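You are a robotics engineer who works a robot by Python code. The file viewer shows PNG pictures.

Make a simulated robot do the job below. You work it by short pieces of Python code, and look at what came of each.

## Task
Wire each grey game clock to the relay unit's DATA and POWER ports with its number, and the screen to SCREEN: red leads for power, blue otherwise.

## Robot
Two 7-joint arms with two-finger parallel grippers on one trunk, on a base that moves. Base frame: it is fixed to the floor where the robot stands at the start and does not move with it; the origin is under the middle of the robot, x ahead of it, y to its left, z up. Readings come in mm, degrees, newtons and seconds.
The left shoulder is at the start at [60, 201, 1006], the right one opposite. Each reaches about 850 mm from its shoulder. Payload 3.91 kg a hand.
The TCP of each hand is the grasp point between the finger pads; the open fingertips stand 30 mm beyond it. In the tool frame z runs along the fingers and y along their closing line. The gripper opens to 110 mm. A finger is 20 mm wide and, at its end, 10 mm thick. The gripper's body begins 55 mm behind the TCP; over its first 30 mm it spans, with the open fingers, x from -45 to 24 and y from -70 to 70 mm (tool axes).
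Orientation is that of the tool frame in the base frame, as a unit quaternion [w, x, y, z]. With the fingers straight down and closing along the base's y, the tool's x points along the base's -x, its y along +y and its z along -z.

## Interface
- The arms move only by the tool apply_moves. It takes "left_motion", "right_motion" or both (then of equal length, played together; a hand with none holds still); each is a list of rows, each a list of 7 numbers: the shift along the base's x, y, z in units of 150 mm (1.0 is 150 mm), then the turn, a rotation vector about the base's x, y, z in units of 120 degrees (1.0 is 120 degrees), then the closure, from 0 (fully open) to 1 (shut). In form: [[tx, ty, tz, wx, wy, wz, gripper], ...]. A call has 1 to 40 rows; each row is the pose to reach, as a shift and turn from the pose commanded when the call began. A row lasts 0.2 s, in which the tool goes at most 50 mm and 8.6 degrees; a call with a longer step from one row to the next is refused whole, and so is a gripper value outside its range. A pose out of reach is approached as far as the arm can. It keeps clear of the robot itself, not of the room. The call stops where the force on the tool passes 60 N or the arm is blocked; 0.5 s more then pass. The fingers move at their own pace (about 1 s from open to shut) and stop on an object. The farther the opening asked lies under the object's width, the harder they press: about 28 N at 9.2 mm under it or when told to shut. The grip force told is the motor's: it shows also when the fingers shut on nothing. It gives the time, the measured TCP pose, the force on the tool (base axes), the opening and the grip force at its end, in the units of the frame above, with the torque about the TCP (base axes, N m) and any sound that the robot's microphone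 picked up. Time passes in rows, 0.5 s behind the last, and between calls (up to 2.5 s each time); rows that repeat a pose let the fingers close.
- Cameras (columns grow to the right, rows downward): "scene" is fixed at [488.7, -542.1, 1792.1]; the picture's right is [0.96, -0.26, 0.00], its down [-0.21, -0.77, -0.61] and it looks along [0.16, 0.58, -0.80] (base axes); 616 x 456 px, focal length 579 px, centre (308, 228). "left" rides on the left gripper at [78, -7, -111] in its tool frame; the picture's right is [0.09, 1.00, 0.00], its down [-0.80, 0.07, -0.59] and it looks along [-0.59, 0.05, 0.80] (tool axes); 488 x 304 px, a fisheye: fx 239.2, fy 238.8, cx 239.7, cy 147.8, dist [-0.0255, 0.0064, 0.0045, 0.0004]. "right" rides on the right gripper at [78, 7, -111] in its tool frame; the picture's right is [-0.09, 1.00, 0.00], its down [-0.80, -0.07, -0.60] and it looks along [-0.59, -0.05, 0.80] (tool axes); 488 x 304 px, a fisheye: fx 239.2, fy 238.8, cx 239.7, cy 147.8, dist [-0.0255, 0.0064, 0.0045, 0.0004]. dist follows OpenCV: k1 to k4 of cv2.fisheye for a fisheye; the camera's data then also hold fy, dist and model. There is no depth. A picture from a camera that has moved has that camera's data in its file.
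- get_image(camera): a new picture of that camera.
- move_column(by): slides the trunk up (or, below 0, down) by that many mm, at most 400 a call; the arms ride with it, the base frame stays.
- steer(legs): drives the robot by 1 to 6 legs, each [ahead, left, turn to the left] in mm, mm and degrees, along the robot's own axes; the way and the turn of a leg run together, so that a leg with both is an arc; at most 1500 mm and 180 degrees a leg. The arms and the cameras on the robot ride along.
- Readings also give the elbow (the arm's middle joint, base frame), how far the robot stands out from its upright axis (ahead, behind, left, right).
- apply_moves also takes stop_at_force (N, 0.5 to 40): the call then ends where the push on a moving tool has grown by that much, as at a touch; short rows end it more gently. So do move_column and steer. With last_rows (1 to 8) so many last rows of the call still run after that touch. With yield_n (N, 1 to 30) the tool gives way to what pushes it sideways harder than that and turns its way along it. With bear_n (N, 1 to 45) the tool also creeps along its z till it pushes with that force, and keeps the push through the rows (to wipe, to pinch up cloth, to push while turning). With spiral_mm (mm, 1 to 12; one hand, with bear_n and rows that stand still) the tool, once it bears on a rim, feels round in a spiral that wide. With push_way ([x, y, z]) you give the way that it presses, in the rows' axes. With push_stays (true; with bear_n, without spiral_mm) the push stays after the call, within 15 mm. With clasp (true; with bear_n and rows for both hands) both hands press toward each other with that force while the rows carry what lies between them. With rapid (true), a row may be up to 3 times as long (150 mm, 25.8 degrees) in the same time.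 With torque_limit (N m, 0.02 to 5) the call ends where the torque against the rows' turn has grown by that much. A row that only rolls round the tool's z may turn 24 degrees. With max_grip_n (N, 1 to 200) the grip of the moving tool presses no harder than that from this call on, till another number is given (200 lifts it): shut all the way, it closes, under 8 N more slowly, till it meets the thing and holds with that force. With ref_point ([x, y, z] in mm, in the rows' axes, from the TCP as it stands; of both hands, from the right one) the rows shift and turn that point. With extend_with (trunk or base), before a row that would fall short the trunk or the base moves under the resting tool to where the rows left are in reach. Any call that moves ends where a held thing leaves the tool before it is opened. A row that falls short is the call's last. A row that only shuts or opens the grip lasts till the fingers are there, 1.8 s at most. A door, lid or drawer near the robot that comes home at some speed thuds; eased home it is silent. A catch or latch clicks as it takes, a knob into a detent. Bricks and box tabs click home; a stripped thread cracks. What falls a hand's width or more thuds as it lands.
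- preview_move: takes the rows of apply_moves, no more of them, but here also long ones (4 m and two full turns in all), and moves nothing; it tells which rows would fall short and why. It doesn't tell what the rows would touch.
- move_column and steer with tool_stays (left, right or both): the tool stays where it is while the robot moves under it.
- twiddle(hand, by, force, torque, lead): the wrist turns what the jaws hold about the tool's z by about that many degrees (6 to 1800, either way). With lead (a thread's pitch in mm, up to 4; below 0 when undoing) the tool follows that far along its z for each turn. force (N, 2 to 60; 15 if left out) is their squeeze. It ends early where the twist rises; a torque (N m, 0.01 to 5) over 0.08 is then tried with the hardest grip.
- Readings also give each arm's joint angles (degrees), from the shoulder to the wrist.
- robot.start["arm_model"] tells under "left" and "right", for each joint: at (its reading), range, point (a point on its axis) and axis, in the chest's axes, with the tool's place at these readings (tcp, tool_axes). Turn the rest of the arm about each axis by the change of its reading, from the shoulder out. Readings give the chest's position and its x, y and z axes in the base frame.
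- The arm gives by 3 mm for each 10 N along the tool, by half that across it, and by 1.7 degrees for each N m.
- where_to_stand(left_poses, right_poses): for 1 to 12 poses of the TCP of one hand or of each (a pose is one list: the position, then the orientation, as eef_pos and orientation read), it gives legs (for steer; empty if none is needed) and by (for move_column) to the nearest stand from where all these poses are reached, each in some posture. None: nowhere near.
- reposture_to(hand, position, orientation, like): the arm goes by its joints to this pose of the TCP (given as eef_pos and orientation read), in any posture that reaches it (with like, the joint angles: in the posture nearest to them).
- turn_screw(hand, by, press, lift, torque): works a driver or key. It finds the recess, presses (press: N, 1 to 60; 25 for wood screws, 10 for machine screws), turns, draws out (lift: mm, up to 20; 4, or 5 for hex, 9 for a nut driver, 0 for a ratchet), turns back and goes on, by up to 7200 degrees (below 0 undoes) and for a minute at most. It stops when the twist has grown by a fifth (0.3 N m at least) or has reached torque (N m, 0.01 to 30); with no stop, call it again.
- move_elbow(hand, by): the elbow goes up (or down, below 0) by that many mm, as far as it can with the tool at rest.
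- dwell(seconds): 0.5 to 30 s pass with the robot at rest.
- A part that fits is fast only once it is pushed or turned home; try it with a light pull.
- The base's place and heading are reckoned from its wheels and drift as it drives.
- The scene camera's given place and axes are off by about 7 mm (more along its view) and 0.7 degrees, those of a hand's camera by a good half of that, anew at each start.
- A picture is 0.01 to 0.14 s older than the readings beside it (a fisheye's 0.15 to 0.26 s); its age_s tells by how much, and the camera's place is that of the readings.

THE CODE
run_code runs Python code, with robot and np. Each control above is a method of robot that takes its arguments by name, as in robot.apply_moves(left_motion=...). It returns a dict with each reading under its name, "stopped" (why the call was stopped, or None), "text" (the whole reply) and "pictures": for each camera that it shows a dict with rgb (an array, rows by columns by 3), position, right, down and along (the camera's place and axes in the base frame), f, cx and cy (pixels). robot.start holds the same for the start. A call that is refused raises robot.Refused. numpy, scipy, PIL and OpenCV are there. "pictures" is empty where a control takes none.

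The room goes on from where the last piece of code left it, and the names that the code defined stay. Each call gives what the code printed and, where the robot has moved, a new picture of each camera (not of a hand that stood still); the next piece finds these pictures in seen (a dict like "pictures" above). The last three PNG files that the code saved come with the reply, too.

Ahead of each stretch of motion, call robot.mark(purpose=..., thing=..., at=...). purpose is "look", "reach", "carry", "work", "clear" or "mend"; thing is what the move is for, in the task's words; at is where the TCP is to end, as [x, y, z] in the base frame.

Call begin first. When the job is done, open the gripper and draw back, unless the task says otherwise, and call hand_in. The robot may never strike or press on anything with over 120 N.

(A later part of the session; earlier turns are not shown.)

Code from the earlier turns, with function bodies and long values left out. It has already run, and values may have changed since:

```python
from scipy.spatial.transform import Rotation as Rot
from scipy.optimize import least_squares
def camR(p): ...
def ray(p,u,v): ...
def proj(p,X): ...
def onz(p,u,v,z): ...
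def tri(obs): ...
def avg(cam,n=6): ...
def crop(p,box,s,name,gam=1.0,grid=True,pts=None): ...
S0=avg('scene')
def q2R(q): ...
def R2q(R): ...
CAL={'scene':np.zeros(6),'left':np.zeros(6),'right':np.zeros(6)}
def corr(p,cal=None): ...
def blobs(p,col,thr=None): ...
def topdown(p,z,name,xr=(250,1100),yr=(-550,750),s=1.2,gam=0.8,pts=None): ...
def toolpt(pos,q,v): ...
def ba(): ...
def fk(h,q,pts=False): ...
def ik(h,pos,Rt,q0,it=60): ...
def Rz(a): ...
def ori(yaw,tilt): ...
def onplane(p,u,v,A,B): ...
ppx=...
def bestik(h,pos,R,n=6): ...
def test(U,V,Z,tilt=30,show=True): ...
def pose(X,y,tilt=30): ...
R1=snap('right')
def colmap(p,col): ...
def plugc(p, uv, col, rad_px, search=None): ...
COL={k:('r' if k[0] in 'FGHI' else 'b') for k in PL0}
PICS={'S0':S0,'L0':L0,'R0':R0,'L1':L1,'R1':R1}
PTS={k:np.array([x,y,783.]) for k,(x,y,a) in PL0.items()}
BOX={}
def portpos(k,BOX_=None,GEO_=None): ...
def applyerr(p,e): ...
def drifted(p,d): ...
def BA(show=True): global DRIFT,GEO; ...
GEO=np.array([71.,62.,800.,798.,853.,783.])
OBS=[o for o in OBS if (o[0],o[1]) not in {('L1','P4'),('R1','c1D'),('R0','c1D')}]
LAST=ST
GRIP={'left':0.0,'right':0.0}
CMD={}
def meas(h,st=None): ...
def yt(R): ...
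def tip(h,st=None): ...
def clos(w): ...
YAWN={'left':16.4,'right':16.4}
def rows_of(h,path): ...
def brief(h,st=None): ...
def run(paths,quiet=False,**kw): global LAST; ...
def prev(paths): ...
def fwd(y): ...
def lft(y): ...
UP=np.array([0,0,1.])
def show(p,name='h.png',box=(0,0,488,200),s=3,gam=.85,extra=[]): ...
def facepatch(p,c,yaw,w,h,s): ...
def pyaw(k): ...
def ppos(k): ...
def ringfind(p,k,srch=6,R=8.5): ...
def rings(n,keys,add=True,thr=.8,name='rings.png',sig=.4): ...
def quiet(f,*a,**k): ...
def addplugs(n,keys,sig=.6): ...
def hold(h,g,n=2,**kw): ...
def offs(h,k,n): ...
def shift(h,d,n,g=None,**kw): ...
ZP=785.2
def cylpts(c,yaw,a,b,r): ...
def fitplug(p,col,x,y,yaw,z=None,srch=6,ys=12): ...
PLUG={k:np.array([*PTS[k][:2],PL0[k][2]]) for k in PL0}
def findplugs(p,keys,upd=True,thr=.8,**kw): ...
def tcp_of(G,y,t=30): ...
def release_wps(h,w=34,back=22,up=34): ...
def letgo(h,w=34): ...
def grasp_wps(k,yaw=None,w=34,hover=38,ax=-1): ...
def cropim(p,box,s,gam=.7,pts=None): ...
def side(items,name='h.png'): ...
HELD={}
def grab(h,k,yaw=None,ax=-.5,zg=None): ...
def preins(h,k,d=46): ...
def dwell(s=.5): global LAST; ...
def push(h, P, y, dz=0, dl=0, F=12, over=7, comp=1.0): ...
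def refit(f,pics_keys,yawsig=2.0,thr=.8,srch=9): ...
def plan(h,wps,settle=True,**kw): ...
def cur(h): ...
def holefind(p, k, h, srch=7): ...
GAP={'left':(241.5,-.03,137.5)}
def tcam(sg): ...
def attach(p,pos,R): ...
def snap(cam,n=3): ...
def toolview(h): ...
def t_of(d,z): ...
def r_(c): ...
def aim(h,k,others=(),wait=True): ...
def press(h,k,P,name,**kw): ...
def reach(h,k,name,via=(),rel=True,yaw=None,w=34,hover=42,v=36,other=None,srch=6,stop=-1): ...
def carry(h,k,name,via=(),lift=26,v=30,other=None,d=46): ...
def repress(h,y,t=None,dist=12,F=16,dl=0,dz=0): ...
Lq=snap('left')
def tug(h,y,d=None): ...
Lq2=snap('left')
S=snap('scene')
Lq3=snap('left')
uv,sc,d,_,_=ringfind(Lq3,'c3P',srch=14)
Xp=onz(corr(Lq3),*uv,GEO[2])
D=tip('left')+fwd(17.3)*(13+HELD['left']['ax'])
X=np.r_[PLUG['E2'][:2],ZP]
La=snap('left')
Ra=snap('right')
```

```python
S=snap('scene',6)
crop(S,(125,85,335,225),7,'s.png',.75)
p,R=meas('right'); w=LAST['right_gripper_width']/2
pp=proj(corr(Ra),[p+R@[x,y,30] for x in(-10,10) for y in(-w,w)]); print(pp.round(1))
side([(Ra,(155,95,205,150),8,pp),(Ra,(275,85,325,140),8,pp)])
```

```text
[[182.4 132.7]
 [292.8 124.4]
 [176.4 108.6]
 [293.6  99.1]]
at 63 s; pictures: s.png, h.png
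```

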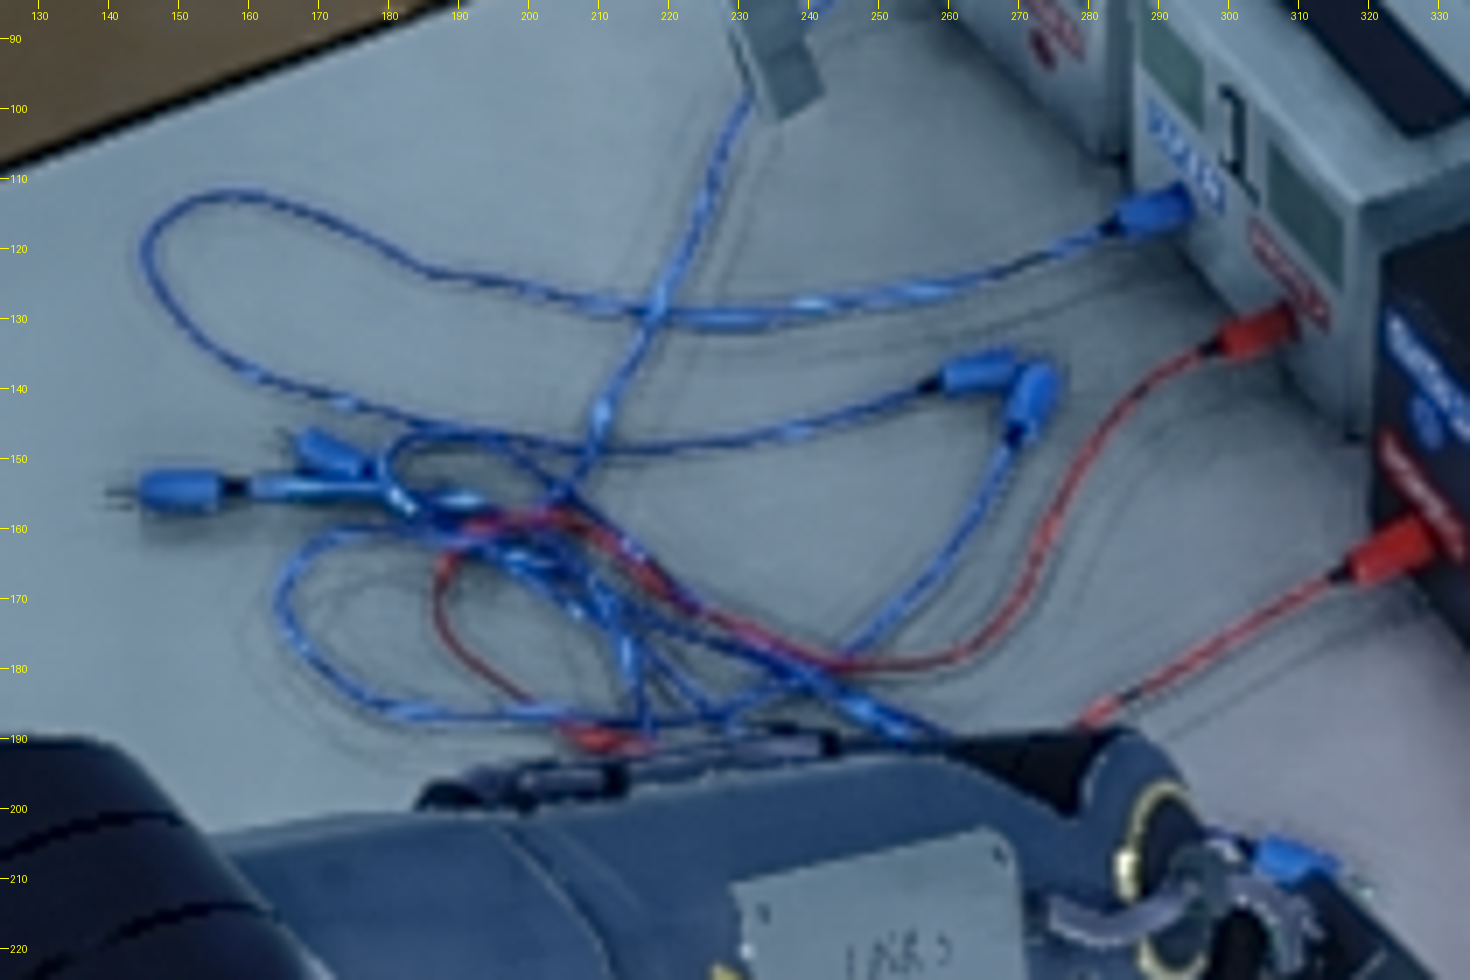

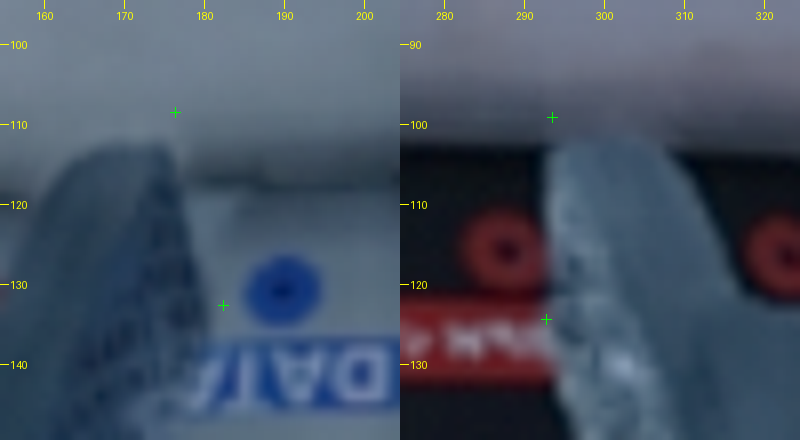

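```python
quiet(rings,'R2',['P2','P3','P4','D1','D2','D4','SC','c4D','c2D','c2P'],name=None)
TIPR=[([10,-39.95,30],175.7,112.7),([10,39.95,30],293.5,102.2)]
def fitright(extra_tool=[],pics=('R1','R2')):
    b0={f:BOX[f].copy() for f in('c4','c2')}
    def res(x):
        cal=dict(CAL); cal['right']=x[:6]; B=dict(BOX); B['c4']=x[6:9]; B['c2']=x[9:12]
        r=[x[:6]/[2.5,2.5,3,.3,.3,.3],(B['c4']-b0['c4'])/[3,3,1.5],(B['c2']-b0['c2'])/[3,3,1.5]]
        tv=corr(attach(dict(R1),np.zeros(3),np.eye(3)),cal)
        uv=proj(tv,[t[0] for t in TIPR])-[t[1:] for t in TIPR]; r+=[uv.mean(0)/.4,(uv[0]-uv[1])/1.5]
        for X,u,v,s in extra_tool: r.append((proj(tv,X)-[u,v])/s)
        for i,n in enumerate(pics):
            e=x[12+6*i:18+6*i]; r.append(e/[1,1,1,.15,.15,.15]); pc=applyerr(corr(PICS[n],cal),e)
            for o in OBS:
                if o[0]==n and o[1][:2] not in('c1','c3'): r.append((proj(pc,portpos(o[1],B) if o[1] in ppx else PTS[o[1]])-o[2:4])/(o[4]*1.3))
        for o in OBS:
            if o[0]=='S0' and o[1][:2] in('c4','c2'): r.append((proj(corr(S0),portpos(o[1],B))-o[2:4])/.8)
        return np.concatenate(r)
    s=least_squares(res,np.r_[CAL['right'],b0['c4'],b0['c2'],np.zeros(6*len(pics))],loss='soft_l1',f_scale=1.5)
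    CAL['right']=s.x[:6]; BOX['c4']=s.x[6:9]; BOX['c2']=s.x[9:12]; print(round(s.cost,1),s.x.round(2))
fitright()
rings('R2',['P2','P4','D1','SC','c4D','c2D','c2P'],add=False,name=None)
findplugs(Ra,['E1','E2','G1','G2','I1','I2'],upd=False)
print(proj(toolview('right'),[[10,0,30],t_of(-12.5,-6.3),t_of(13,7.3),t_of(46,0)]).round(1))
```

```text
7.8 [ 2.9500e+00 -2.6600e+00 -3.0000e+00  4.0000e-01 -5.0000e-02  4.0000e-02
  9.4263e+02 -1.9910e+01  1.6940e+01  9.9257e+02 -1.9431e+02  1.8230e+01
  1.7000e-01  7.1000e-01  4.0000e-02  1.2000e-01 -5.0000e-02  2.0000e-02
 -1.4600e+00  5.8000e-01 -3.5000e-01  7.0000e-02  1.4000e-01  3.0000e-02]
P2 [353.7 117.8] score 0.90 left,up (np.float64(2.5), np.float64(-0.7)) 
P4 [287.5 115.9] score 0.85 left,up (np.float64(2.2), np.float64(-1.2)) 
D1 [388.1 145.9] score 0.86 left,up (np.float64(2.6), np.float64(-0.7)) 
SC [252.  148.3] score 0.95 left,up (np.float64(3.1), np.float64(-1.2)) 
c4D [189.8 131.1] score 0.92 left,up (np.float64(2.5), np.float64(-1.1)) 
c2D [ 99.2 136.2] score 0.86 left,up (np.float64(3.1), np.float64(-1.0)) 
c2P [ 72.3 138.8] score 0.81 left,up (np.float64(3.1), np.float64(-1.3)) 
E1 [762.6 114.2  15.5] score 0.92 change [-1.5  2.2  0.2] 
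E2 [778.2  60.5  22.3] score 0.92 change [-0.6  2.4  1.3] 
G1 [835.2 -38.5 -35.6] score 0.90 change [-1.5  3.  -0.6] 
G2 [803.2 -75.  -32.9] score 0.87 change [-1.4  3.1 -0.8] 
I1 [ 895.7 -158.4   12. ] score 0.92 change [-4.1  4.6 -1.5] 
I2 [ 907.8 -204.4   11.9] score 0.91 change [-3.2  5.5 -1.8] 
[[233.8 106.4]
 [233.2 101.6]
 [237.2 137. ]
 [240.1 146. ]]
at 63 s; pictures: none, as the robot has not moved
```

```python
findplugs(Ra,['E1','E2','G1','G2'])
x,y_,a=PLUG['E2']; c=np.array([x,y_,0])
o=topdown(corr(Ra),782,'t.png',xr=(730,850),yr=(0,140),s=7,pts=[c+fwd(a)*f+lft(a)*l for f in(-10,0) for l in(-17,-7,19,29)])
```

```text
E1 [762.6 114.2  15.5] score 0.92 change [-1.5  2.2  0.2] 
E2 [778.2  60.5  22.3] score 0.92 change [-0.6  2.4  1.3] 
G1 [835.2 -38.5 -35.6] score 0.90 change [-1.5  3.  -0.6] 
G2 [803.2 -75.  -32.9] score 0.87 change [-1.4  3.1 -0.8]
at 63 s; pictures: t.png
```

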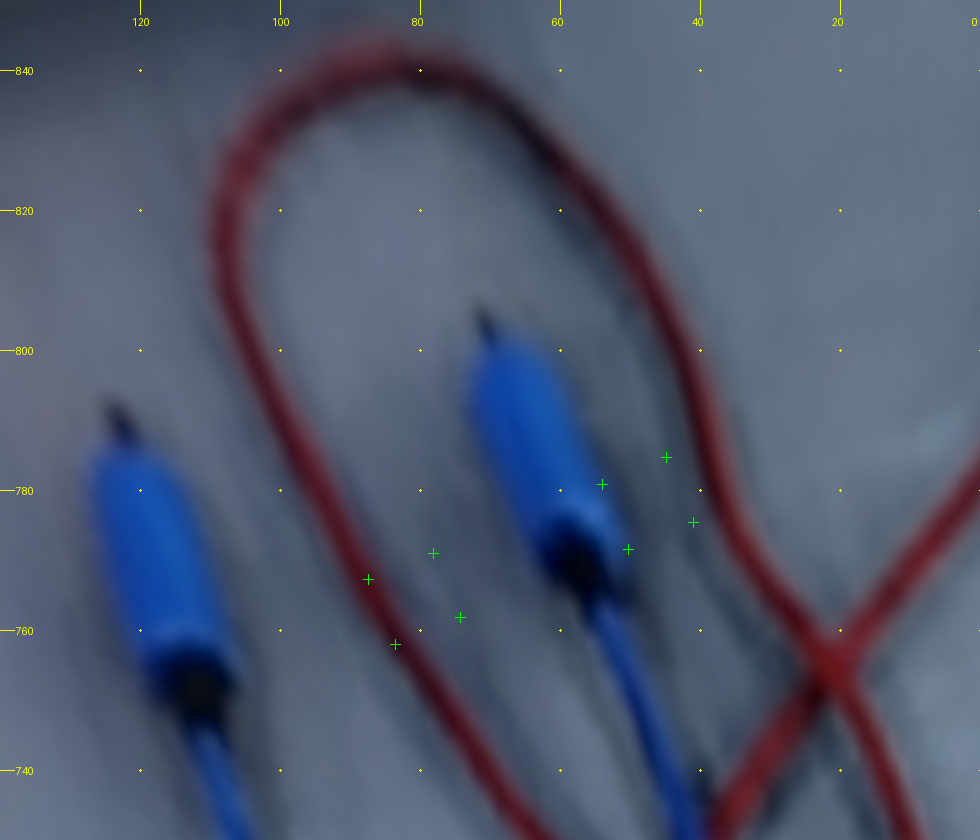

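```python
GAP['right']=(238.0,.04,139.5)
PLUG['E2'][:2]+=lft(22)[:2]*1.0
W=grasp_wps('E2',w=22,hover=42)
run({'right':plan('right',[W[0],(W[1][0]+UP*4-fwd(22)*2,W[1][1],30,None)],v=26)})
dwell(); Ra=snap('right'); findplugs(Ra,['E2'],thr=.6); print(tip('right'))
side([(Ra,(180,70,300,160),6)])
```

```text
right t 65.2 tip [772.8  57.2 800.6] yaw 22.4 tilt 30.0 roll -0.2 F [-0.6, 0.1, -0.2] w 22.1 gf 0.1 q [-19, 45, -18, 103, -53, 8, 49] chest z 1004.2 | stop: None
    ["right joints allow a turn about the tool's z of: [240.0, -240.0]"]
E2 [780.4  59.2  22.1] score 0.85 change [ 2.6 -2.2 -0.1] 
[772.54068838  56.87974519 800.99473848]
at 66 s; pictures: scene, right, h.png
```

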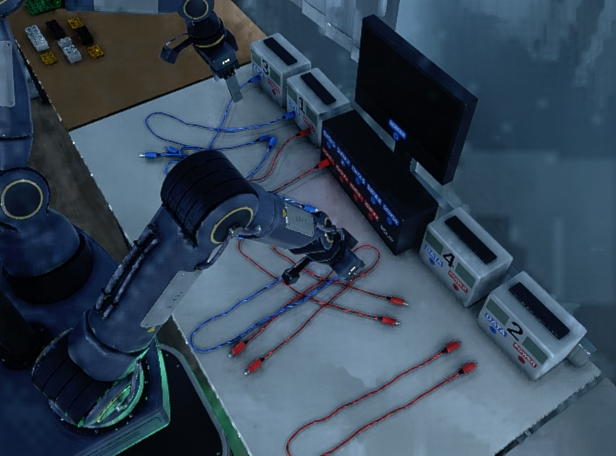

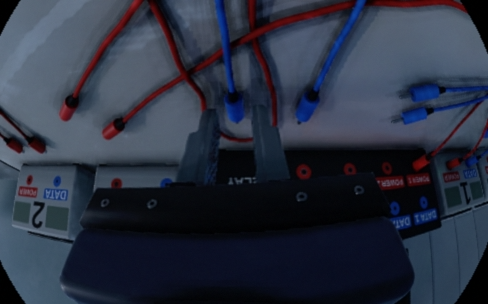

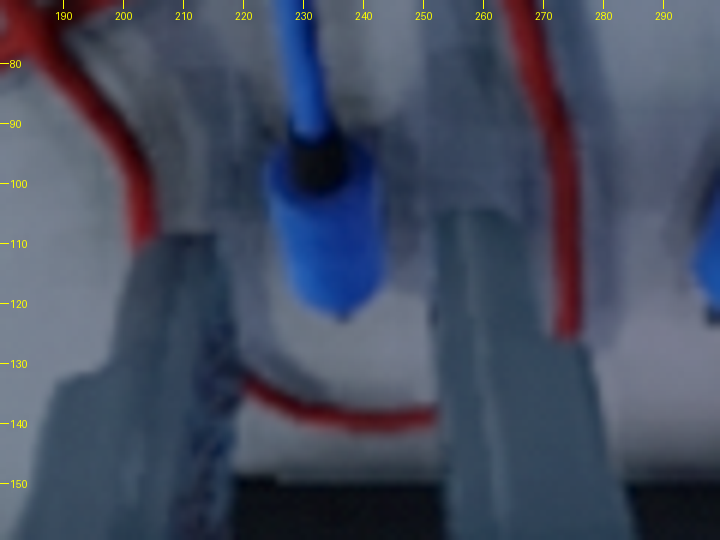

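```python
x,y_,a=PLUG['E2']; G=np.array([x,y_,780.])+lft(a)*1.2-fwd(a)*1
run({'right':plan('right',[(G+UP*9,a,30,None),(G,a,30,None)],v=2.5,ease=False)},stop_at_force=2.5)
def shut(h,k):
    hold(h,1.0,1); p=snap(h); T=tip(h); yy=yt(meas(h)[1])[0]
    q,s=fitplug(p,COL[k],T[0],T[1],yy,z=ZPH[h],srch=6,ys=0)
    d=np.r_[q[:2],ZPH[h]]-T; HELD[h]=dict(k=k,ax=d@fwd(yy),lat=d@lft(yy),dz=d[2],pic=p)
    print('held',k,'ax %.1f lat %.1f dz %.1f dyaw %.1f score %.2f'%(d@fwd(yy),d@lft(yy),d[2],(q[2]-yy+180)%360-180,s)); return p
Rg=snap('right'); print(tip('right'))
side([(Rg,(180,70,300,160),5)])
```

```text
right t 68.1 tip [778.7  61.1 785.4] yaw 22.4 tilt 30.0 roll -0.2 F [0.8, -0.8, -0.3] w 22.1 gf 0.1 q [-20, 48, -20, 102, -53, 6, 50] chest z 1004.1 | stop: stopped in row 9 (right hand): the force on the tool changed by as much as was asked; the commanded pose now lies on the row's line, as far along as the tool got
    ["right joints allow a turn about the tool's z of: [240.0, -240.0]", "stopped in row 9 (right hand): the force on the tool changed by as much as was asked; the commanded pose now lies on the row's line, as far along as the tool got"]
[778.80156095  61.12284984 785.50585305]
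at 68 s; pictures: scene, right, h.png
```

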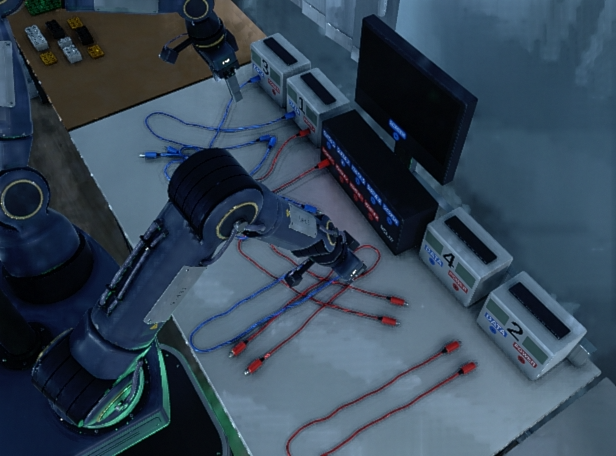

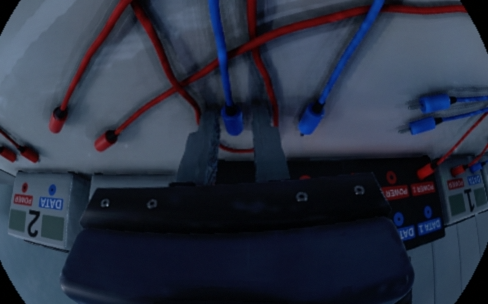

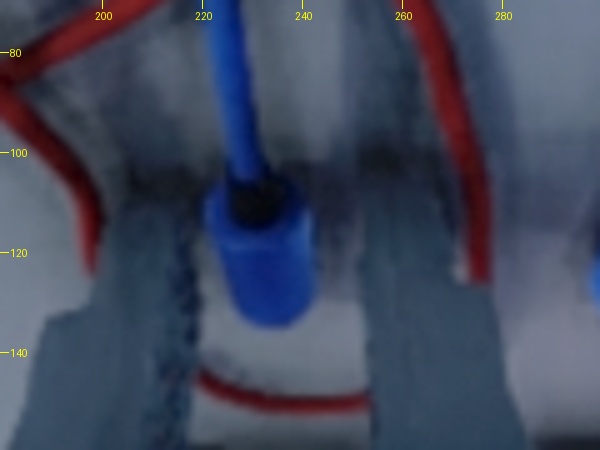

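```python
ZPH={'left':785.2,'right':786.3}; ZGH={'left':785.0,'right':786.0}; DZH={'left':0,'right':1.0}
Rg=shut('right','E2')
def grab(h,k,yaw=None,ax=-.5,zg=None,dl=0):
    x,y_,a=PLUG[k]; a=a if yaw is None else yaw; a+=360*round((YAWN[h]-a)/360)
    G=np.array([x,y_,ZGH[h] if zg is None else zg])+fwd(a)*ax+lft(a)*dl
    pa=plan(h,[(G,a,30,None)],v=9,w=4,settle=False); pa.append(pa[-1]); pa.append((pa[-1][0],pa[-1][1],1.0,pa[-1][3]))
    run({h:pa}); p=snap(h); T=tip(h); yy=yt(meas(h)[1])[0]
    q,s=fitplug(p,COL[k],T[0],T[1],yy,z=ZPH[h],srch=6,ys=0)
    d=np.r_[q[:2],ZPH[h]]-T; HELD[h]=dict(k=k,ax=d@fwd(yy),lat=d@lft(yy),dz=d[2],pic=p)
    print('held',k,'ax %.1f lat %.1f dz %.1f dyaw %.1f score %.2f'%(d@fwd(yy),d@lft(yy),d[2],(q[2]-yy+180)%360-180,s)); return p
def aim(h,k,others=(),wait=True):
    if wait: dwell()
    p=snap(h); PICS['tmp']=p
    if others: rings('tmp',others,add=False,name=None)
    X,uv,Xz=holefind(p,k,h); T=tip(h); y=yt(meas(h)[1])[0]; H=HELD[h]; pc=corr(p)
    c=T+fwd(y)*H['ax']+UP*H['dz']; d=(ppos(k)-c)@fwd(y)
    line=proj(pc,[c-fwd(y)*13-UP*6.8,c+fwd(y)*13+UP*6.8,c+fwd(y)*d])
    print('plug line',line.round(1).tolist(),'F',LAST[h+'_wrist_force'])
    box=(215,90,270,160) if h=='left' else (208,90,263,160)
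    side([(H['pic'],box,7),(p,box,7,np.vstack([line,uv]))])
    return X,Xz,p
carry('right','c4D','blue lead to clock 4 DATA',via=[(np.array([835,20,828.]),19,30,None)],lift=30)
X,Xz,Rp=aim('right','c4D',['c4P','SC','D4'])
```

```text
right t 68.9 tip [779.   60.9 785.2] yaw 22.4 tilt 30.0 roll -0.2 F [0.3, 0.5, 3.0] w 11.2 gf 27.8 q [-20, 48, -19, 102, -53, 7, 50] chest z 1004.2 | stop: None
    ["right joints allow a turn about the tool's z of: [240.0, -240.0]"]
held E2 ax -1.5 lat -0.7 dz 1.0 dyaw -1.2 score 0.77
right t 70.8 tip [890.2   2.  806.8] yaw 17.0 tilt 29.9 roll -0.1 F [0.0, 0.0, -0.2] w 11.1 gf 27.9 q [3, 50, 1, 80, -44, 24, 27] chest z 1005.2 | stop: None
    ["right joints allow a turn about the tool's z of: [220.0, -210.0]"]
c4P [161.3 151.6] score 0.97 left,up (np.float64(1.7), np.float64(-0.9)) 
SC [388.6 185. ] score 0.96 left,up (np.float64(2.5), np.float64(-1.5)) 
D4 [442.6 176.7] score 0.97 left,up (np.float64(2.0), np.float64(-1.3)) 
hole c4D [242.  146.1] score 0.73 left 1.9 up -0.9 | at port height: fwd -2.1 left 2.0
plug line [[232.9, 100.5], [237.0, 136.8], [240.0, 146.0]] F [-0.5, -0.4, 1.1]
at 71 s; pictures: scene, right, h.png
```

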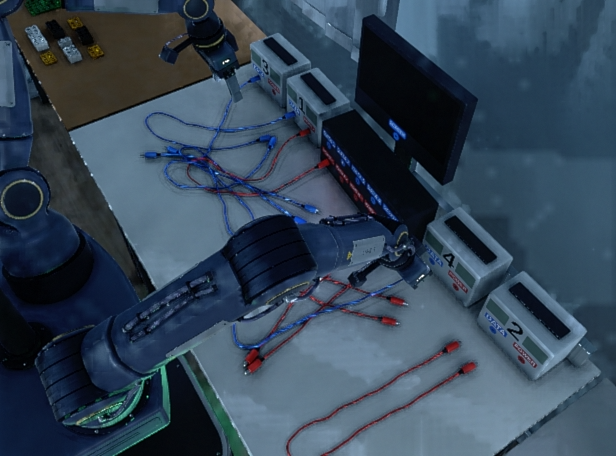

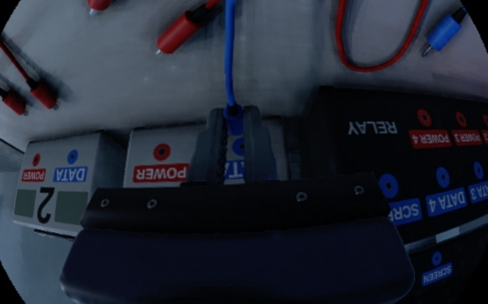

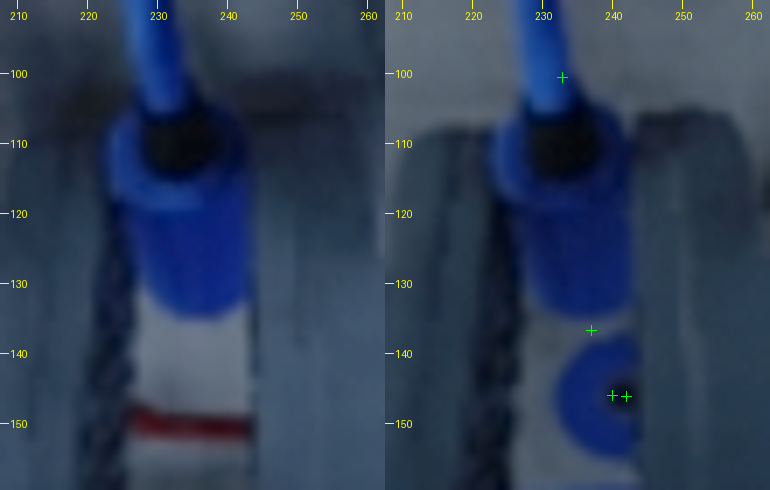

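```python
def heldfit(h,v_rear,v_front,u_front=None,fz=None):
    # place and pitch of the held plug from its outline; the front's height is as it was gripped
    H=HELD[h]; tv=toolview(h); fz=H['dz'] if fz is None else fz
    def pts(q):
        a=np.radians(q[1]); d=np.array([np.cos(a),np.sin(a)]); n=np.array([-d[1],d[0]]); f=np.array([q[0],fz+(0 if q[1]<0 else 19*np.sin(a))])
        return f,proj(tv,[t_of(*(f-25.6*d-6.6*n)),t_of(*(f+6.6*n))])
    s=least_squares(lambda q:pts(q)[1][:,1]-[v_rear,v_front],[13.,0.]); f,uv=pts(s.x)
    H.update(fax=f[0],fz=f[1],pitch=s.x[1],flat=0 if u_front is None else (u_front-uv[1,0])*.7)
    print('front %.1f ahead, %.1f up, pitch %.1f, lat %.1f'%(f[0],f[1],s.x[1],H['flat']))
def push(h,P,y,dz=0,dl=0,F=15,over=9,level=.85):
    H=HELD[h]; loc=t_of(H.get('fax',13+H['ax']),H.get('fz',H['dz']))+[0,H.get('flat',0),0]
    pm,Rm=meas(h); pc,Rc=cur(h); f0=pm+Rm@loc; e=P+UP*dz+lft(y)*dl-f0; dist=e@fwd(y); c=e-fwd(y)*dist
    t=30-level*H.get('pitch',0); print('to go %.1f, lat %.1f, up %.1f, tilt %.1f'%(dist,c@lft(y),c[2],t))
    dR=Rot.from_matrix(ori(y,t)@Rm.T).as_rotvec(); L=dist+over; n=int(np.ceil(L/4)); path=[]; yy=y+360*round((YAWN[h]-y)/360)
    for i in range(n):
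        s=L*(i+1)/n; a=min(1,s/10); R=Rot.from_rotvec(dR*a).as_matrix()@Rc
        path.append((pc+Rc@loc+fwd(y)*s+c*a-R@loc,R,1.0,yy))
    run({h:path},stop_at_force=F)
    pm,Rm=meas(h); e=P-pm-Rm@loc; print('barrel to face %.1f lat %.1f up %.1f'%(e@fwd(y),e@lft(y),e[2]),'torque',LAST[h+'_wrist_torque'])
    return 'snap' in LAST['text']
def press(h,k,P,name,**kw):
    y=kw.pop('y',pyaw(k))
    robot.mark(purpose='work',thing=name,at=tcp_of(P-fwd(y)*13.5,y))
    ok=push(h,P,y,**kw)
    p=snap(h); side([(p,(190,85,290,175),4)]); return ok
heldfit('right',103,135,235.8)
press('right','c4D',(X+Xz)/2+UP*.5,'blue lead into clock 4 DATA',over=14)
```

```text
front 8.2 ahead, 1.0 up, pitch -9.2, lat -0.7
to go 34.4, lat 2.5, up 1.2, tilt 37.8
right t 74.1 tip [919.3  13.7 806.9] yaw 16.8 tilt 37.4 roll 0.2 F [-3.7, -1.4, 1.0] w 11.2 gf 28.0 q [0, 53, -5, 78, -46, 14, 32] chest z 1005.2 | stop: stopped in row 12 (right hand): the force on the tool changed by as much as was asked; the commanded pose now lies on the row's line, as far along as the tool got
    ["right joints allow a turn about the tool's z of: [230.0, -220.0]", 'heard: snap', "stopped in row 12 (right hand): the force on the tool changed by as much as was asked; the commanded pose now lies on the row's line, as far along as the tool got"]
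barrel to face 3.4 lat -0.0 up -0.1 torque [-0.05, 0.05, -0.04]
at 74 s; pictures: scene, right, h.png
```

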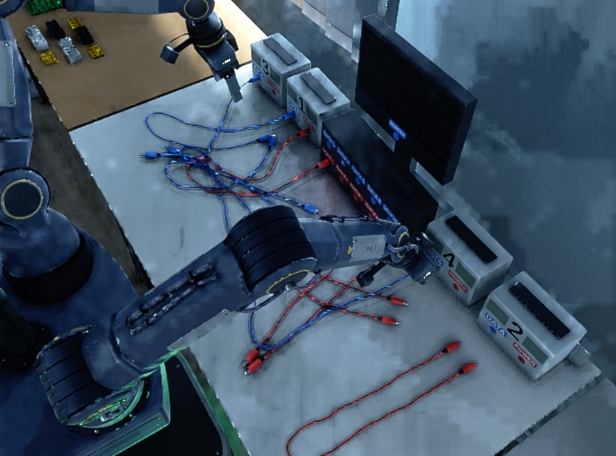

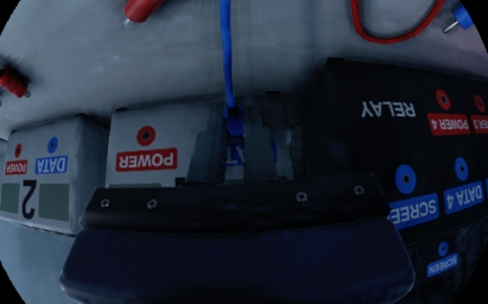

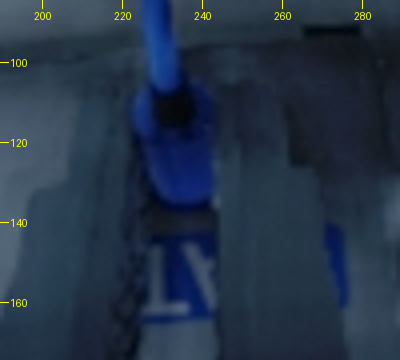

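```python
def tug(h,y,pull=4.5):
    F=np.array(LAST[h+'_wrist_force'])@fwd(y)
    if F>2: print('already pulling',round(F,1)); return True
    d=-F*.45+pull; T0=tip(h); shift(h,-fwd(y)*d,3,quiet=True); CMD.pop(h,None); F=np.array(LAST[h+'_wrist_force'])@fwd(y)
    print('tug: went %.1f, pull %.1f N'%((tip(h)-T0)@fwd(y),F),[l for l in LAST['text'].split('\n') if 'heard' in l]); return F>1.2
Rq=snap('right'); ok=tug('right',17); Rq2=snap('right')
side([(Rq,(190,85,290,175),4),(Rq2,(190,85,290,175),4)])
S=snap('scene'); findplugs(S,['G1','G2'])
refit('c4',[(Rq2,['c4P'])],yawsig=1)
if ok:
    letgo('right')
    Ra=reach('right','G2','red lead for clock 4, first plug',via=[(np.array([850,-20,862.]),-2,30,None)],w=32)
```

```text
tug: went -4.3, pull 4.3 N []
G1 [836.3 -41.4 -36.5] score 0.98 change [ 1.1 -2.9 -0.9] 
G2 [804.5 -78.2 -30.7] score 0.97 change [ 1.2 -3.1  2.2] 
c4 [938.9 -19.3  16.9] change [-3.7  0.6 -0. ] used ['c4P'] res [-0.  0.]
right t 79.1 tip [802.6 -76.6 793.7] yaw -30.3 tilt 30.1 roll 0.1 F [-0.2, 0.5, -0.1] w 32.3 gf 0.1 q [-23, 50, -32, 98, -49, 24, 91] chest z 1005.3 | stop: None
    ["right joints allow a turn about the tool's z of: [170.0, -280.0]"]
G2 [800.3 -73.2 -32.1] score 0.75 change [-4.2  5.  -1.5]
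at 79 s; pictures: scene, right, h.png
```

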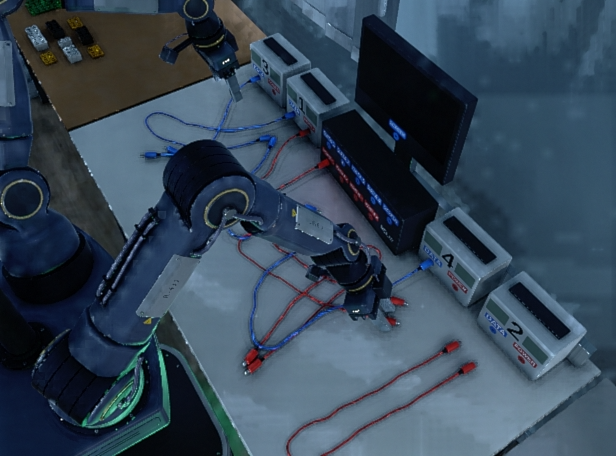

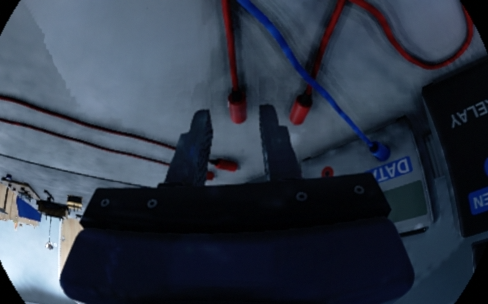

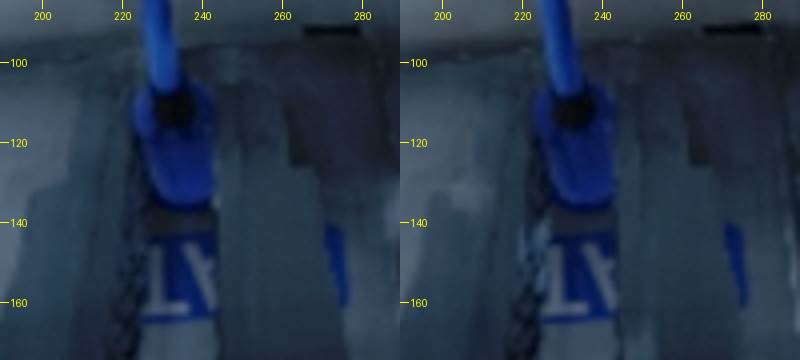

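```python
def outline(p,q,z):
    c=np.array([q[0],q[1],z]); return proj(corr(p),[c-fwd(q[2])*13-UP*6.6,c+fwd(q[2])*13+UP*6.6,c-fwd(q[2])*13])
def colmap(p,col):
    a=p['rgb'].astype(float)+1; s=a.sum(2); k=.25*np.median(s[:180])
    if col=='b': return (a[...,2]-a[...,0])/(s+k)
    return (a[...,0]-a[...,1])/(s+k)
q,s=fitplug(Ra,'r',*PLUG['G2'],z=786.3); print(q,s)
side([(Ra,(200,70,330,150),7,np.vstack([outline(Ra,q,786.3),outline(Ra,[804,-75.5,-31],786.3)]))])
```

```text
[798.99557893 -72.17661614 -31.90968871] 0.7451416850090027
at 79 s; pictures: h.png
```

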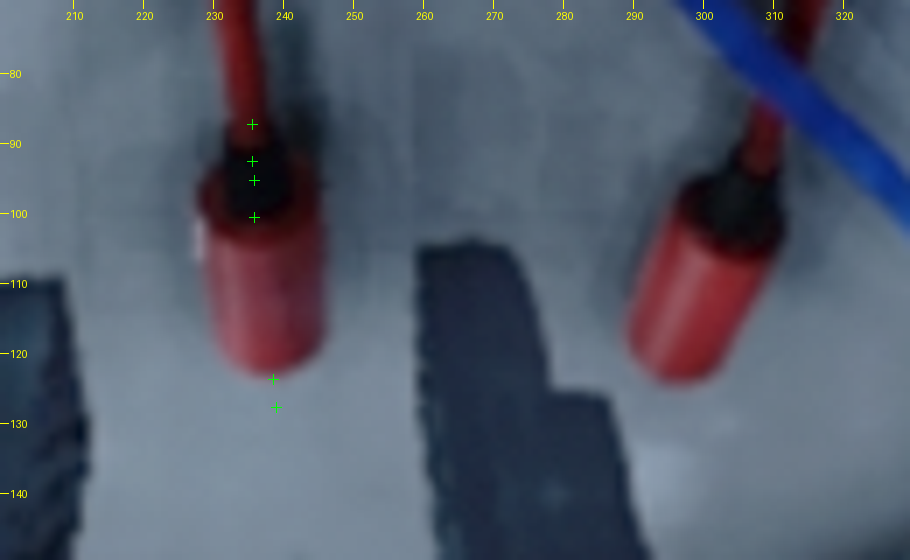

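```python
def reach(h,k,name,via=(),rel=True,yaw=None,w=34,hover=42,v=36,other=None,srch=6,low=12):
    a=PLUG[k][2] if yaw is None else yaw
    if yaw is None: a+=360*round((YAWN[h]-a)/360)
    g=grasp_wps(k,yaw=a,w=w,hover=hover); g[1]=(g[2][0]-fwd(a)*low*.25+UP*low,a,30,None)
    W=(release_wps(h,back=26,up=40) if rel else [])+list(via)+g
    robot.mark(purpose='reach',thing=name,at=tcp_of(W[-1][0],a))
    paths={h:plan(h,W[:-1],v=v,settle=False)}
    if other: paths.update(other)
    run(paths); dwell()
    p=snap(h); findplugs(p,[k],thr=.6,srch=srch,z=ZPH[h]); side([(p,(185,65,295,145),5,outline(p,PLUG[k],ZPH[h]))]); return p
PLUG['G2']=np.array([802,-74.3,-31.5])
Rg=grab('right','G2',ax=-1.5)
carry('right','c4P','red lead to clock 4 POWER',via=[(np.array([860,-78,822.]),-2,30,None)])
X,Xz,Rp=aim('right','c4P',['c2D','c2P','SC'])
```

```text
right t 80.7 tip [800. -73. 785.] yaw -31.5 tilt 30.1 roll -0.1 F [0.5, 0.4, 0.5] w 11.6 gf 27.6 q [-24, 51, -33, 98, -48, 24, 93] chest z 1005.3 | stop: None
    ["right joints allow a turn about the tool's z of: [170.0, -280.0]"]
held G2 ax 4.3 lat -0.6 dz 0.9 dyaw -0.2 score 0.73
right t 83.1 tip [902.4 -69.5 807.2] yaw 17.2 tilt 30.1 roll 0.1 F [0.6, 0.8, -0.3] w 11.6 gf 27.8 q [17, 48, 9, 80, -44, 25, 17] chest z 1005.3 | stop: None
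    ["right joints allow a turn about the tool's z of: [230.0, -200.0]"]
c2D [129.3 155.5] score 0.96 left,up (np.float64(2.7), np.float64(-1.5)) 
c2P [ 77.3 159.7] score 0.96 left,up (np.float64(2.6), np.float64(-1.6)) 
SC [446.  175.6] score 0.96 left,up (np.float64(3.0), np.float64(-1.7)) 
hole c4P [242.2 148.9] score 0.66 left 1.4 up -0.6 | at port height: fwd -1.3 left 1.5
plug line [[233.7, 105.2], [237.7, 140.0], [240.5, 148.6]] F [0.4, 1.2, -0.1]
at 84 s; pictures: scene, right, h.png
```

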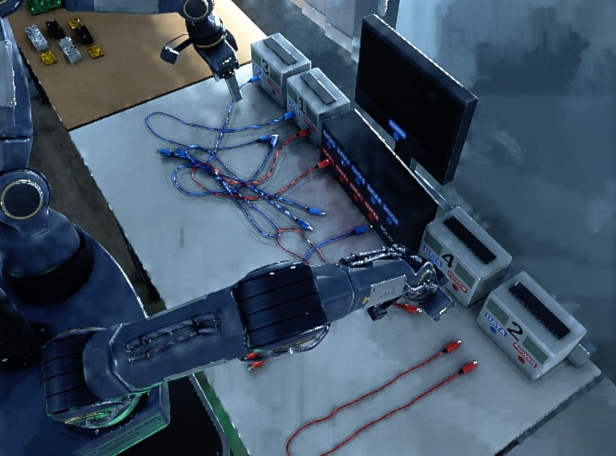

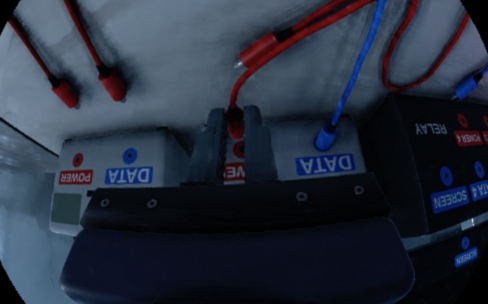

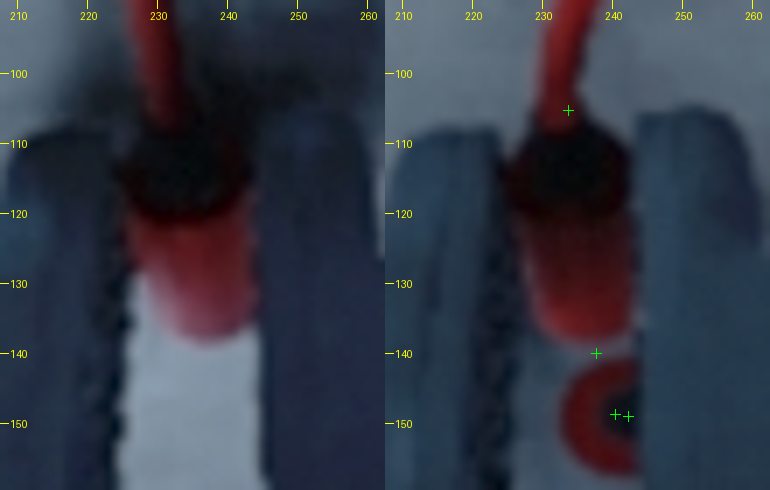

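```python
DIM={'left':(6.6,25.6),'right':(6.1,24.0)}
def heldfit(h,v_rear,v_front,u_front=None,fz=None):
    H=HELD[h]; tv=toolview(h); fz=H['dz'] if fz is None else fz; r,L=DIM[h]
    def pts(q):
        a=np.radians(q[1]); d=np.array([np.cos(a),np.sin(a)]); n=np.array([-d[1],d[0]]); f=np.array([q[0],fz+(0 if q[1]<0 else 19*np.sin(a))])
        return f,proj(tv,[t_of(*(f-L*d-r*n)),t_of(*(f+r*n))])
    s=least_squares(lambda q:pts(q)[1][:,1]-[v_rear,v_front],[13.,0.]); f,uv=pts(s.x)
    H.update(fax=f[0],fz=f[1],pitch=s.x[1],flat=0 if u_front is None else (u_front-uv[1,0])*.7)
    print('front %.1f ahead, %.1f up, pitch %.1f, lat %.1f'%(f[0],f[1],s.x[1],H['flat']))
def seat(h,k,P,name,**kw):
    y=kw.get('y',pyaw(k))
    robot.mark(purpose='work',thing=name,at=tcp_of(P-fwd(y)*13.5,y)); kw['y']=y
    ok=push(h,P,**kw); a=snap(h); b=a
    if ok: ok=tug(h,y); b=snap(h)
    side([(a,(190,85,290,175),4),(b,(190,85,290,175),4)]); print('OK' if ok else 'NOT SEATED'); return ok
heldfit('right',106,138.5,236.7,fz=.5)
ok=seat('right','c4P',(X+Xz)/2+lft(17)*.4,'red lead into clock 4 POWER',over=14,level=.6)
```

```text
front 15.7 ahead, 1.2 up, pitch 2.1, lat -0.6
to go 33.4, lat 2.6, up 0.4, tilt 28.7
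right t 86.3 tip [932.5 -58.  807.7] yaw 16.8 tilt 28.0 roll 0.1 F [-1.5, -1.8, -1.5] w 11.6 gf 28.0 q [16, 53, 12, 69, -41, 33, 13] chest z 1005.2 | stop: stopped in row 11 (right hand): the force on the tool changed by as much as was asked; the commanded pose now lies on the row's line, as far along as the tool got
    ["right joints allow a turn about the tool's z of: [220.0, -200.0]", 'heard: snap', "stopped in row 11 (right hand): the force on the tool changed by as much as was asked; the commanded pose now lies on the row's line, as far along as the tool got"]
barrel to face 1.0 lat 1.4 up 0.1 torque [-0.09, 0.18, -0.02]
tug: went -3.1, pull 3.6 N []
OK
at 87 s; pictures: scene, right, h.png
```

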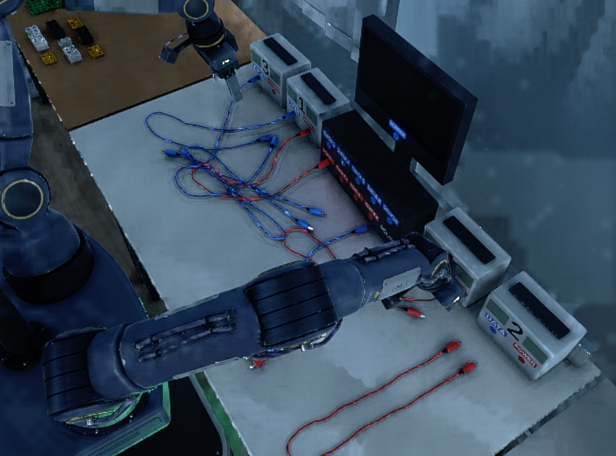

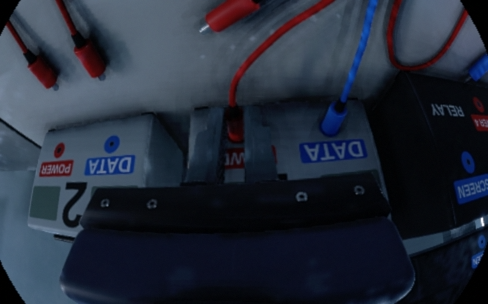

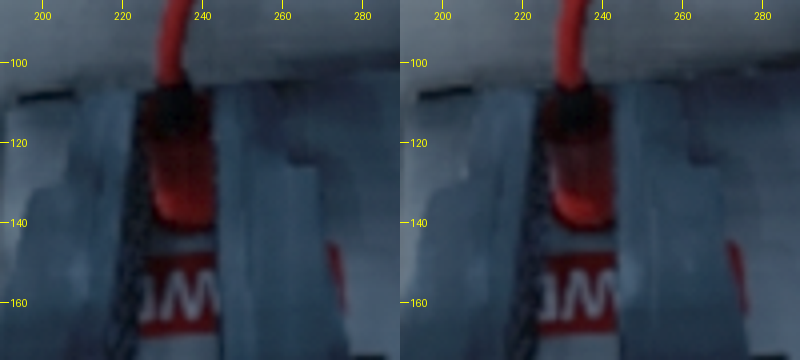

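```python
S=snap('scene',6); Sc=corr(S); Rq=snap('right')
def seed(k,p,uv_body,uv_rear,z=None):
    z=ZP if z is None else z; pc=corr(p); c=onz(pc,*uv_body,z); r=onz(pc,*uv_rear,z); d=c-r
    PLUG[k]=np.array([c[0],c[1],np.degrees(np.arctan2(d[1],d[0]))]); findplugs(p,[k],z=z,thr=.6)
seed('G1',S,(413,312.5),(403,308))
seed('E1',S,(360.5,230),(350,233))
findplugs(Rq,['G1'],upd=False,z=786)
crop(S,(130,100,470,390),4,'s.png',.75)
```

```text
G1 [858.6 -74.4 -42.5] score 0.97 change [0.4 1.  1.3] 
E1 [825.6 146.1   4.7] score 0.94 change [0.6 1.8 0.8] 
G1 [857.4 -73.7 -38.7] score 0.96 change [-1.2  0.7  3.8]
at 87 s; pictures: s.png
```

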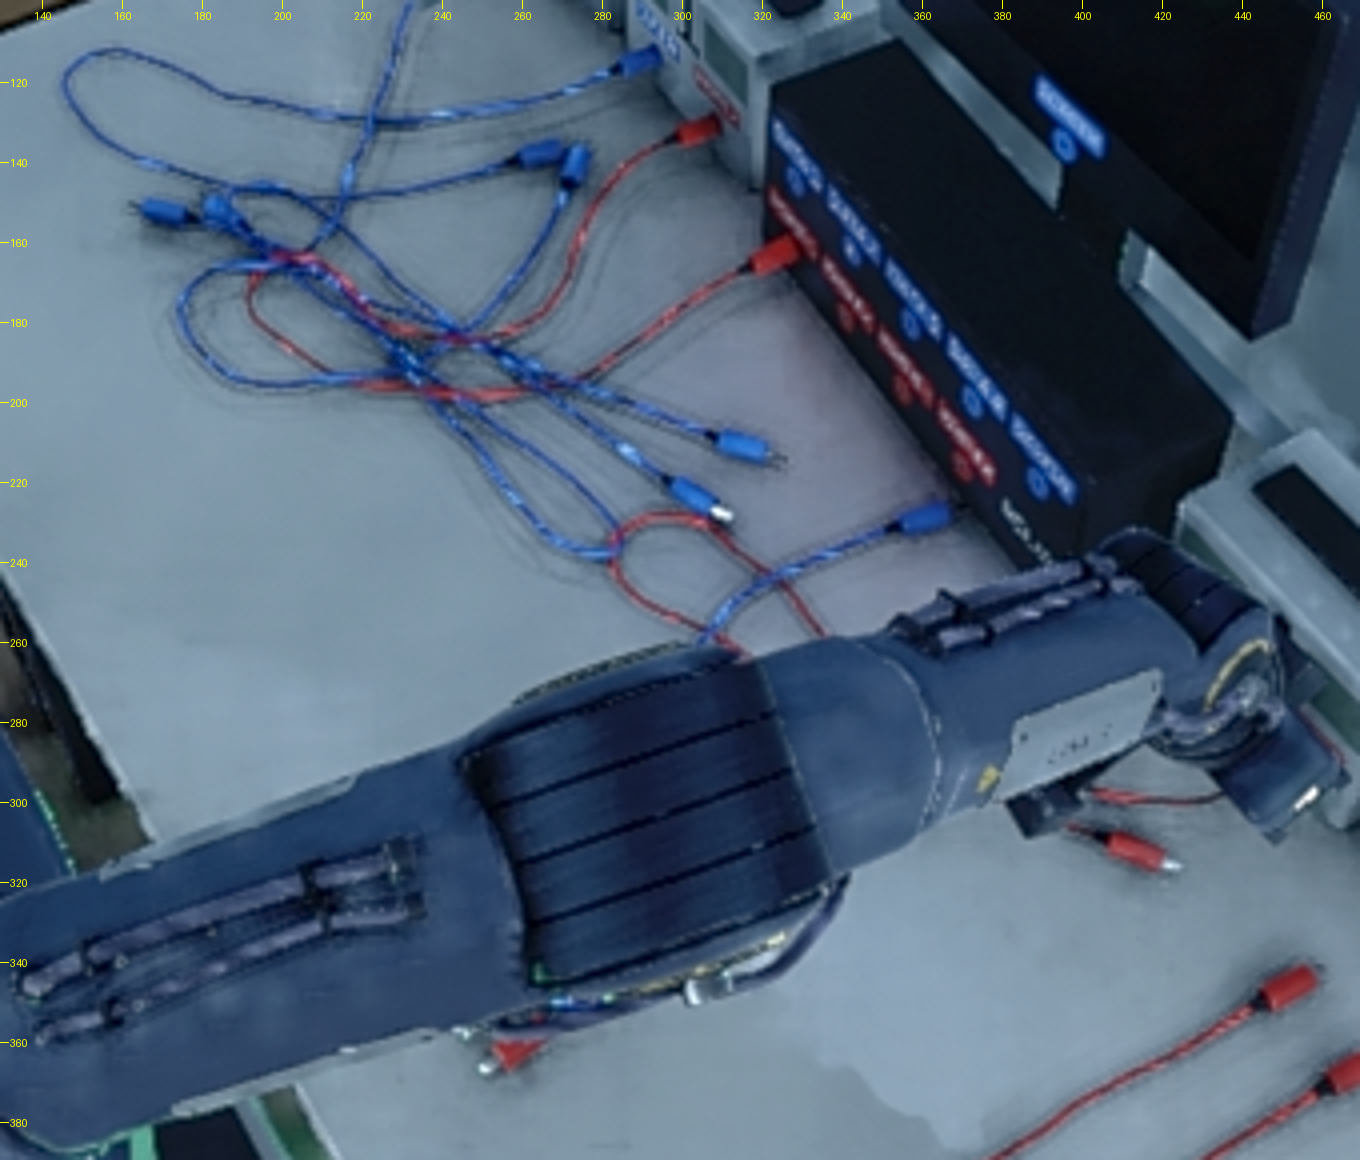

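```python
letgo('right')
Tr=tip('right')
La=reach('left','E1','blue lead of clock 4, second plug',rel=False,via=[(np.array([735,230,900.]),8,27,clos(40))],w=32,hover=45,v=36,
   other={'right':plan('right',[(Tr-fwd(17)*26+UP*48-lft(17)*12,10,30,None)],v=14)})
```

```text
left t 92.2 tip [820.1 145.1 797.1] yaw 5.0 tilt 30.0 roll -0.0 F [0.2, -0.5, -0.4] w 31.8 gf 0.0 q [-18, 68, 15, 69, -67, 39, 58] chest z 1005.5 | stop: None
    ["left joints allow a turn about the tool's z of: [230.0, -190.0]", "right joints allow a turn about the tool's z of: [220.0, -210.0]"]
right t 92.2 tip [905.9 -77.8 856.3] yaw 10.0 tilt 29.5 roll -0.2 F [0.5, -0.3, -0.4] w 33.8 gf 0.0 q [12, 43, 6, 78, -42, 31, 23] chest z 1005.5 | stop: None
    ["left joints allow a turn about the tool's z of: [230.0, -190.0]", "right joints allow a turn about the tool's z of: [220.0, -210.0]"]
E1 [822.6 148.    5.8] score 0.90 change [-3.   1.9  1.1]
at 93 s; pictures: scene, right, left, h.png
```

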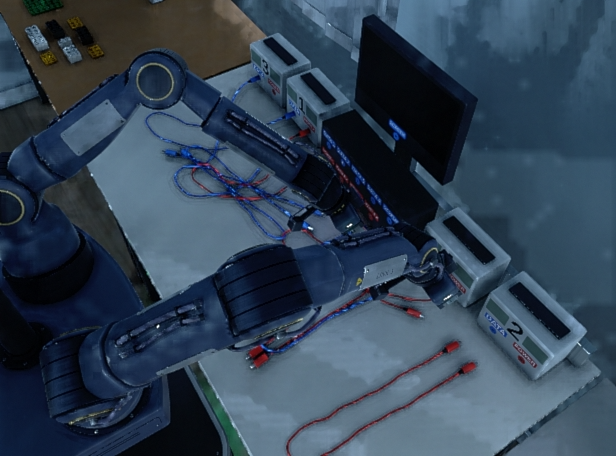

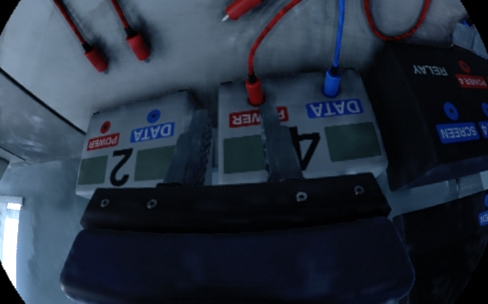

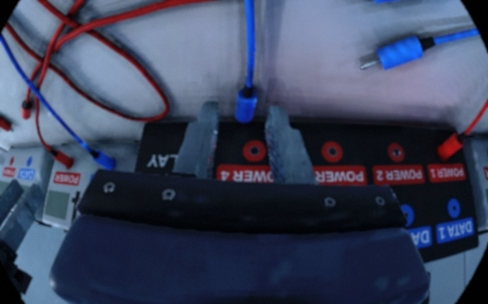

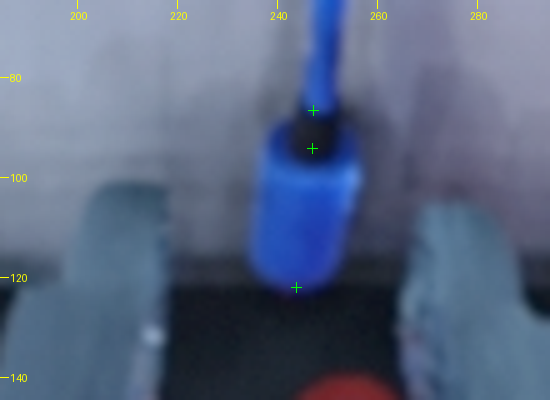

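```python
Lg=grab('left','E1',ax=-1.5)
T=tip('left'); WAIT=np.array([680,316,852.])
robot.mark(purpose='carry',thing='blue lead of clock 4, held aside',at=tcp_of(WAIT,12))
PLUG['G1']=np.array([857.5,-73.0,-40.])
pl=plan('left',[(T-fwd(10)*18+UP*34+lft(10)*10,7,30,None),(WAIT,12,30,None)],v=30,settle=False)
g=grasp_wps('G1',w=26); Tr=tip('right')
pr=plan('right',[(g[2][0]-fwd(-40)*12+UP*52,-34,30,clos(26)),(g[2][0]-fwd(-40)*4+UP*22,-40,30,None)],v=14,w=7,settle=False)
p0,R0_=cur('right'); pr=[(p0,R0_,GRIP['right'],YAWN['right'])]*3+pr
run({'left':pl,'right':pr}); dwell()
Ra=snap('right'); findplugs(Ra,['G1'],thr=.6,z=ZPH['right']); side([(Ra,(165,45,315,145),5,outline(Ra,PLUG['G1'],786.3))])
```

```text
left t 94.5 tip [822.6 144.8 784.5] yaw 5.3 tilt 30.0 roll -0.1 F [-0.5, -1.8, 3.9] w 11.2 gf 28.1 q [-18, 69, 14, 69, -68, 38, 59] chest z 1005.5 | stop: None
    ["left joints allow a turn about the tool's z of: [230.0, -190.0]"]
held E1 ax 1.5 lat 0.5 dz 0.1 dyaw 1.2 score 0.84
left t 98.2 tip [680.4 319.2 851.1] yaw 12.1 tilt 30.1 roll 0.1 F [-0.8, 0.5, -0.4] w 11.2 gf 28.1 q [-5, 36, 8, 106, -72, 26, 64] chest z 1005.0 | stop: None
    ["left joints allow a turn about the tool's z of: [240.0, -230.0]", "right joints allow a turn about the tool's z of: [150.0, -270.0]"]
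right t 98.2 tip [853.9 -69.  809.3] yaw -40.1 tilt 29.8 roll -0.3 F [0.0, -0.4, -0.6] w 26.6 gf 0.1 q [-15, 53, -22, 81, -45, 41, 90] chest z 1005.0 | stop: None
    ["left joints allow a turn about the tool's z of: [240.0, -230.0]", "right joints allow a turn about the tool's z of: [150.0, -270.0]"]
G1 [856.4 -75.1 -42. ] score 0.80 change [-1.1 -2.1 -2. ]
at 99 s; pictures: scene, right, left, h.png
```

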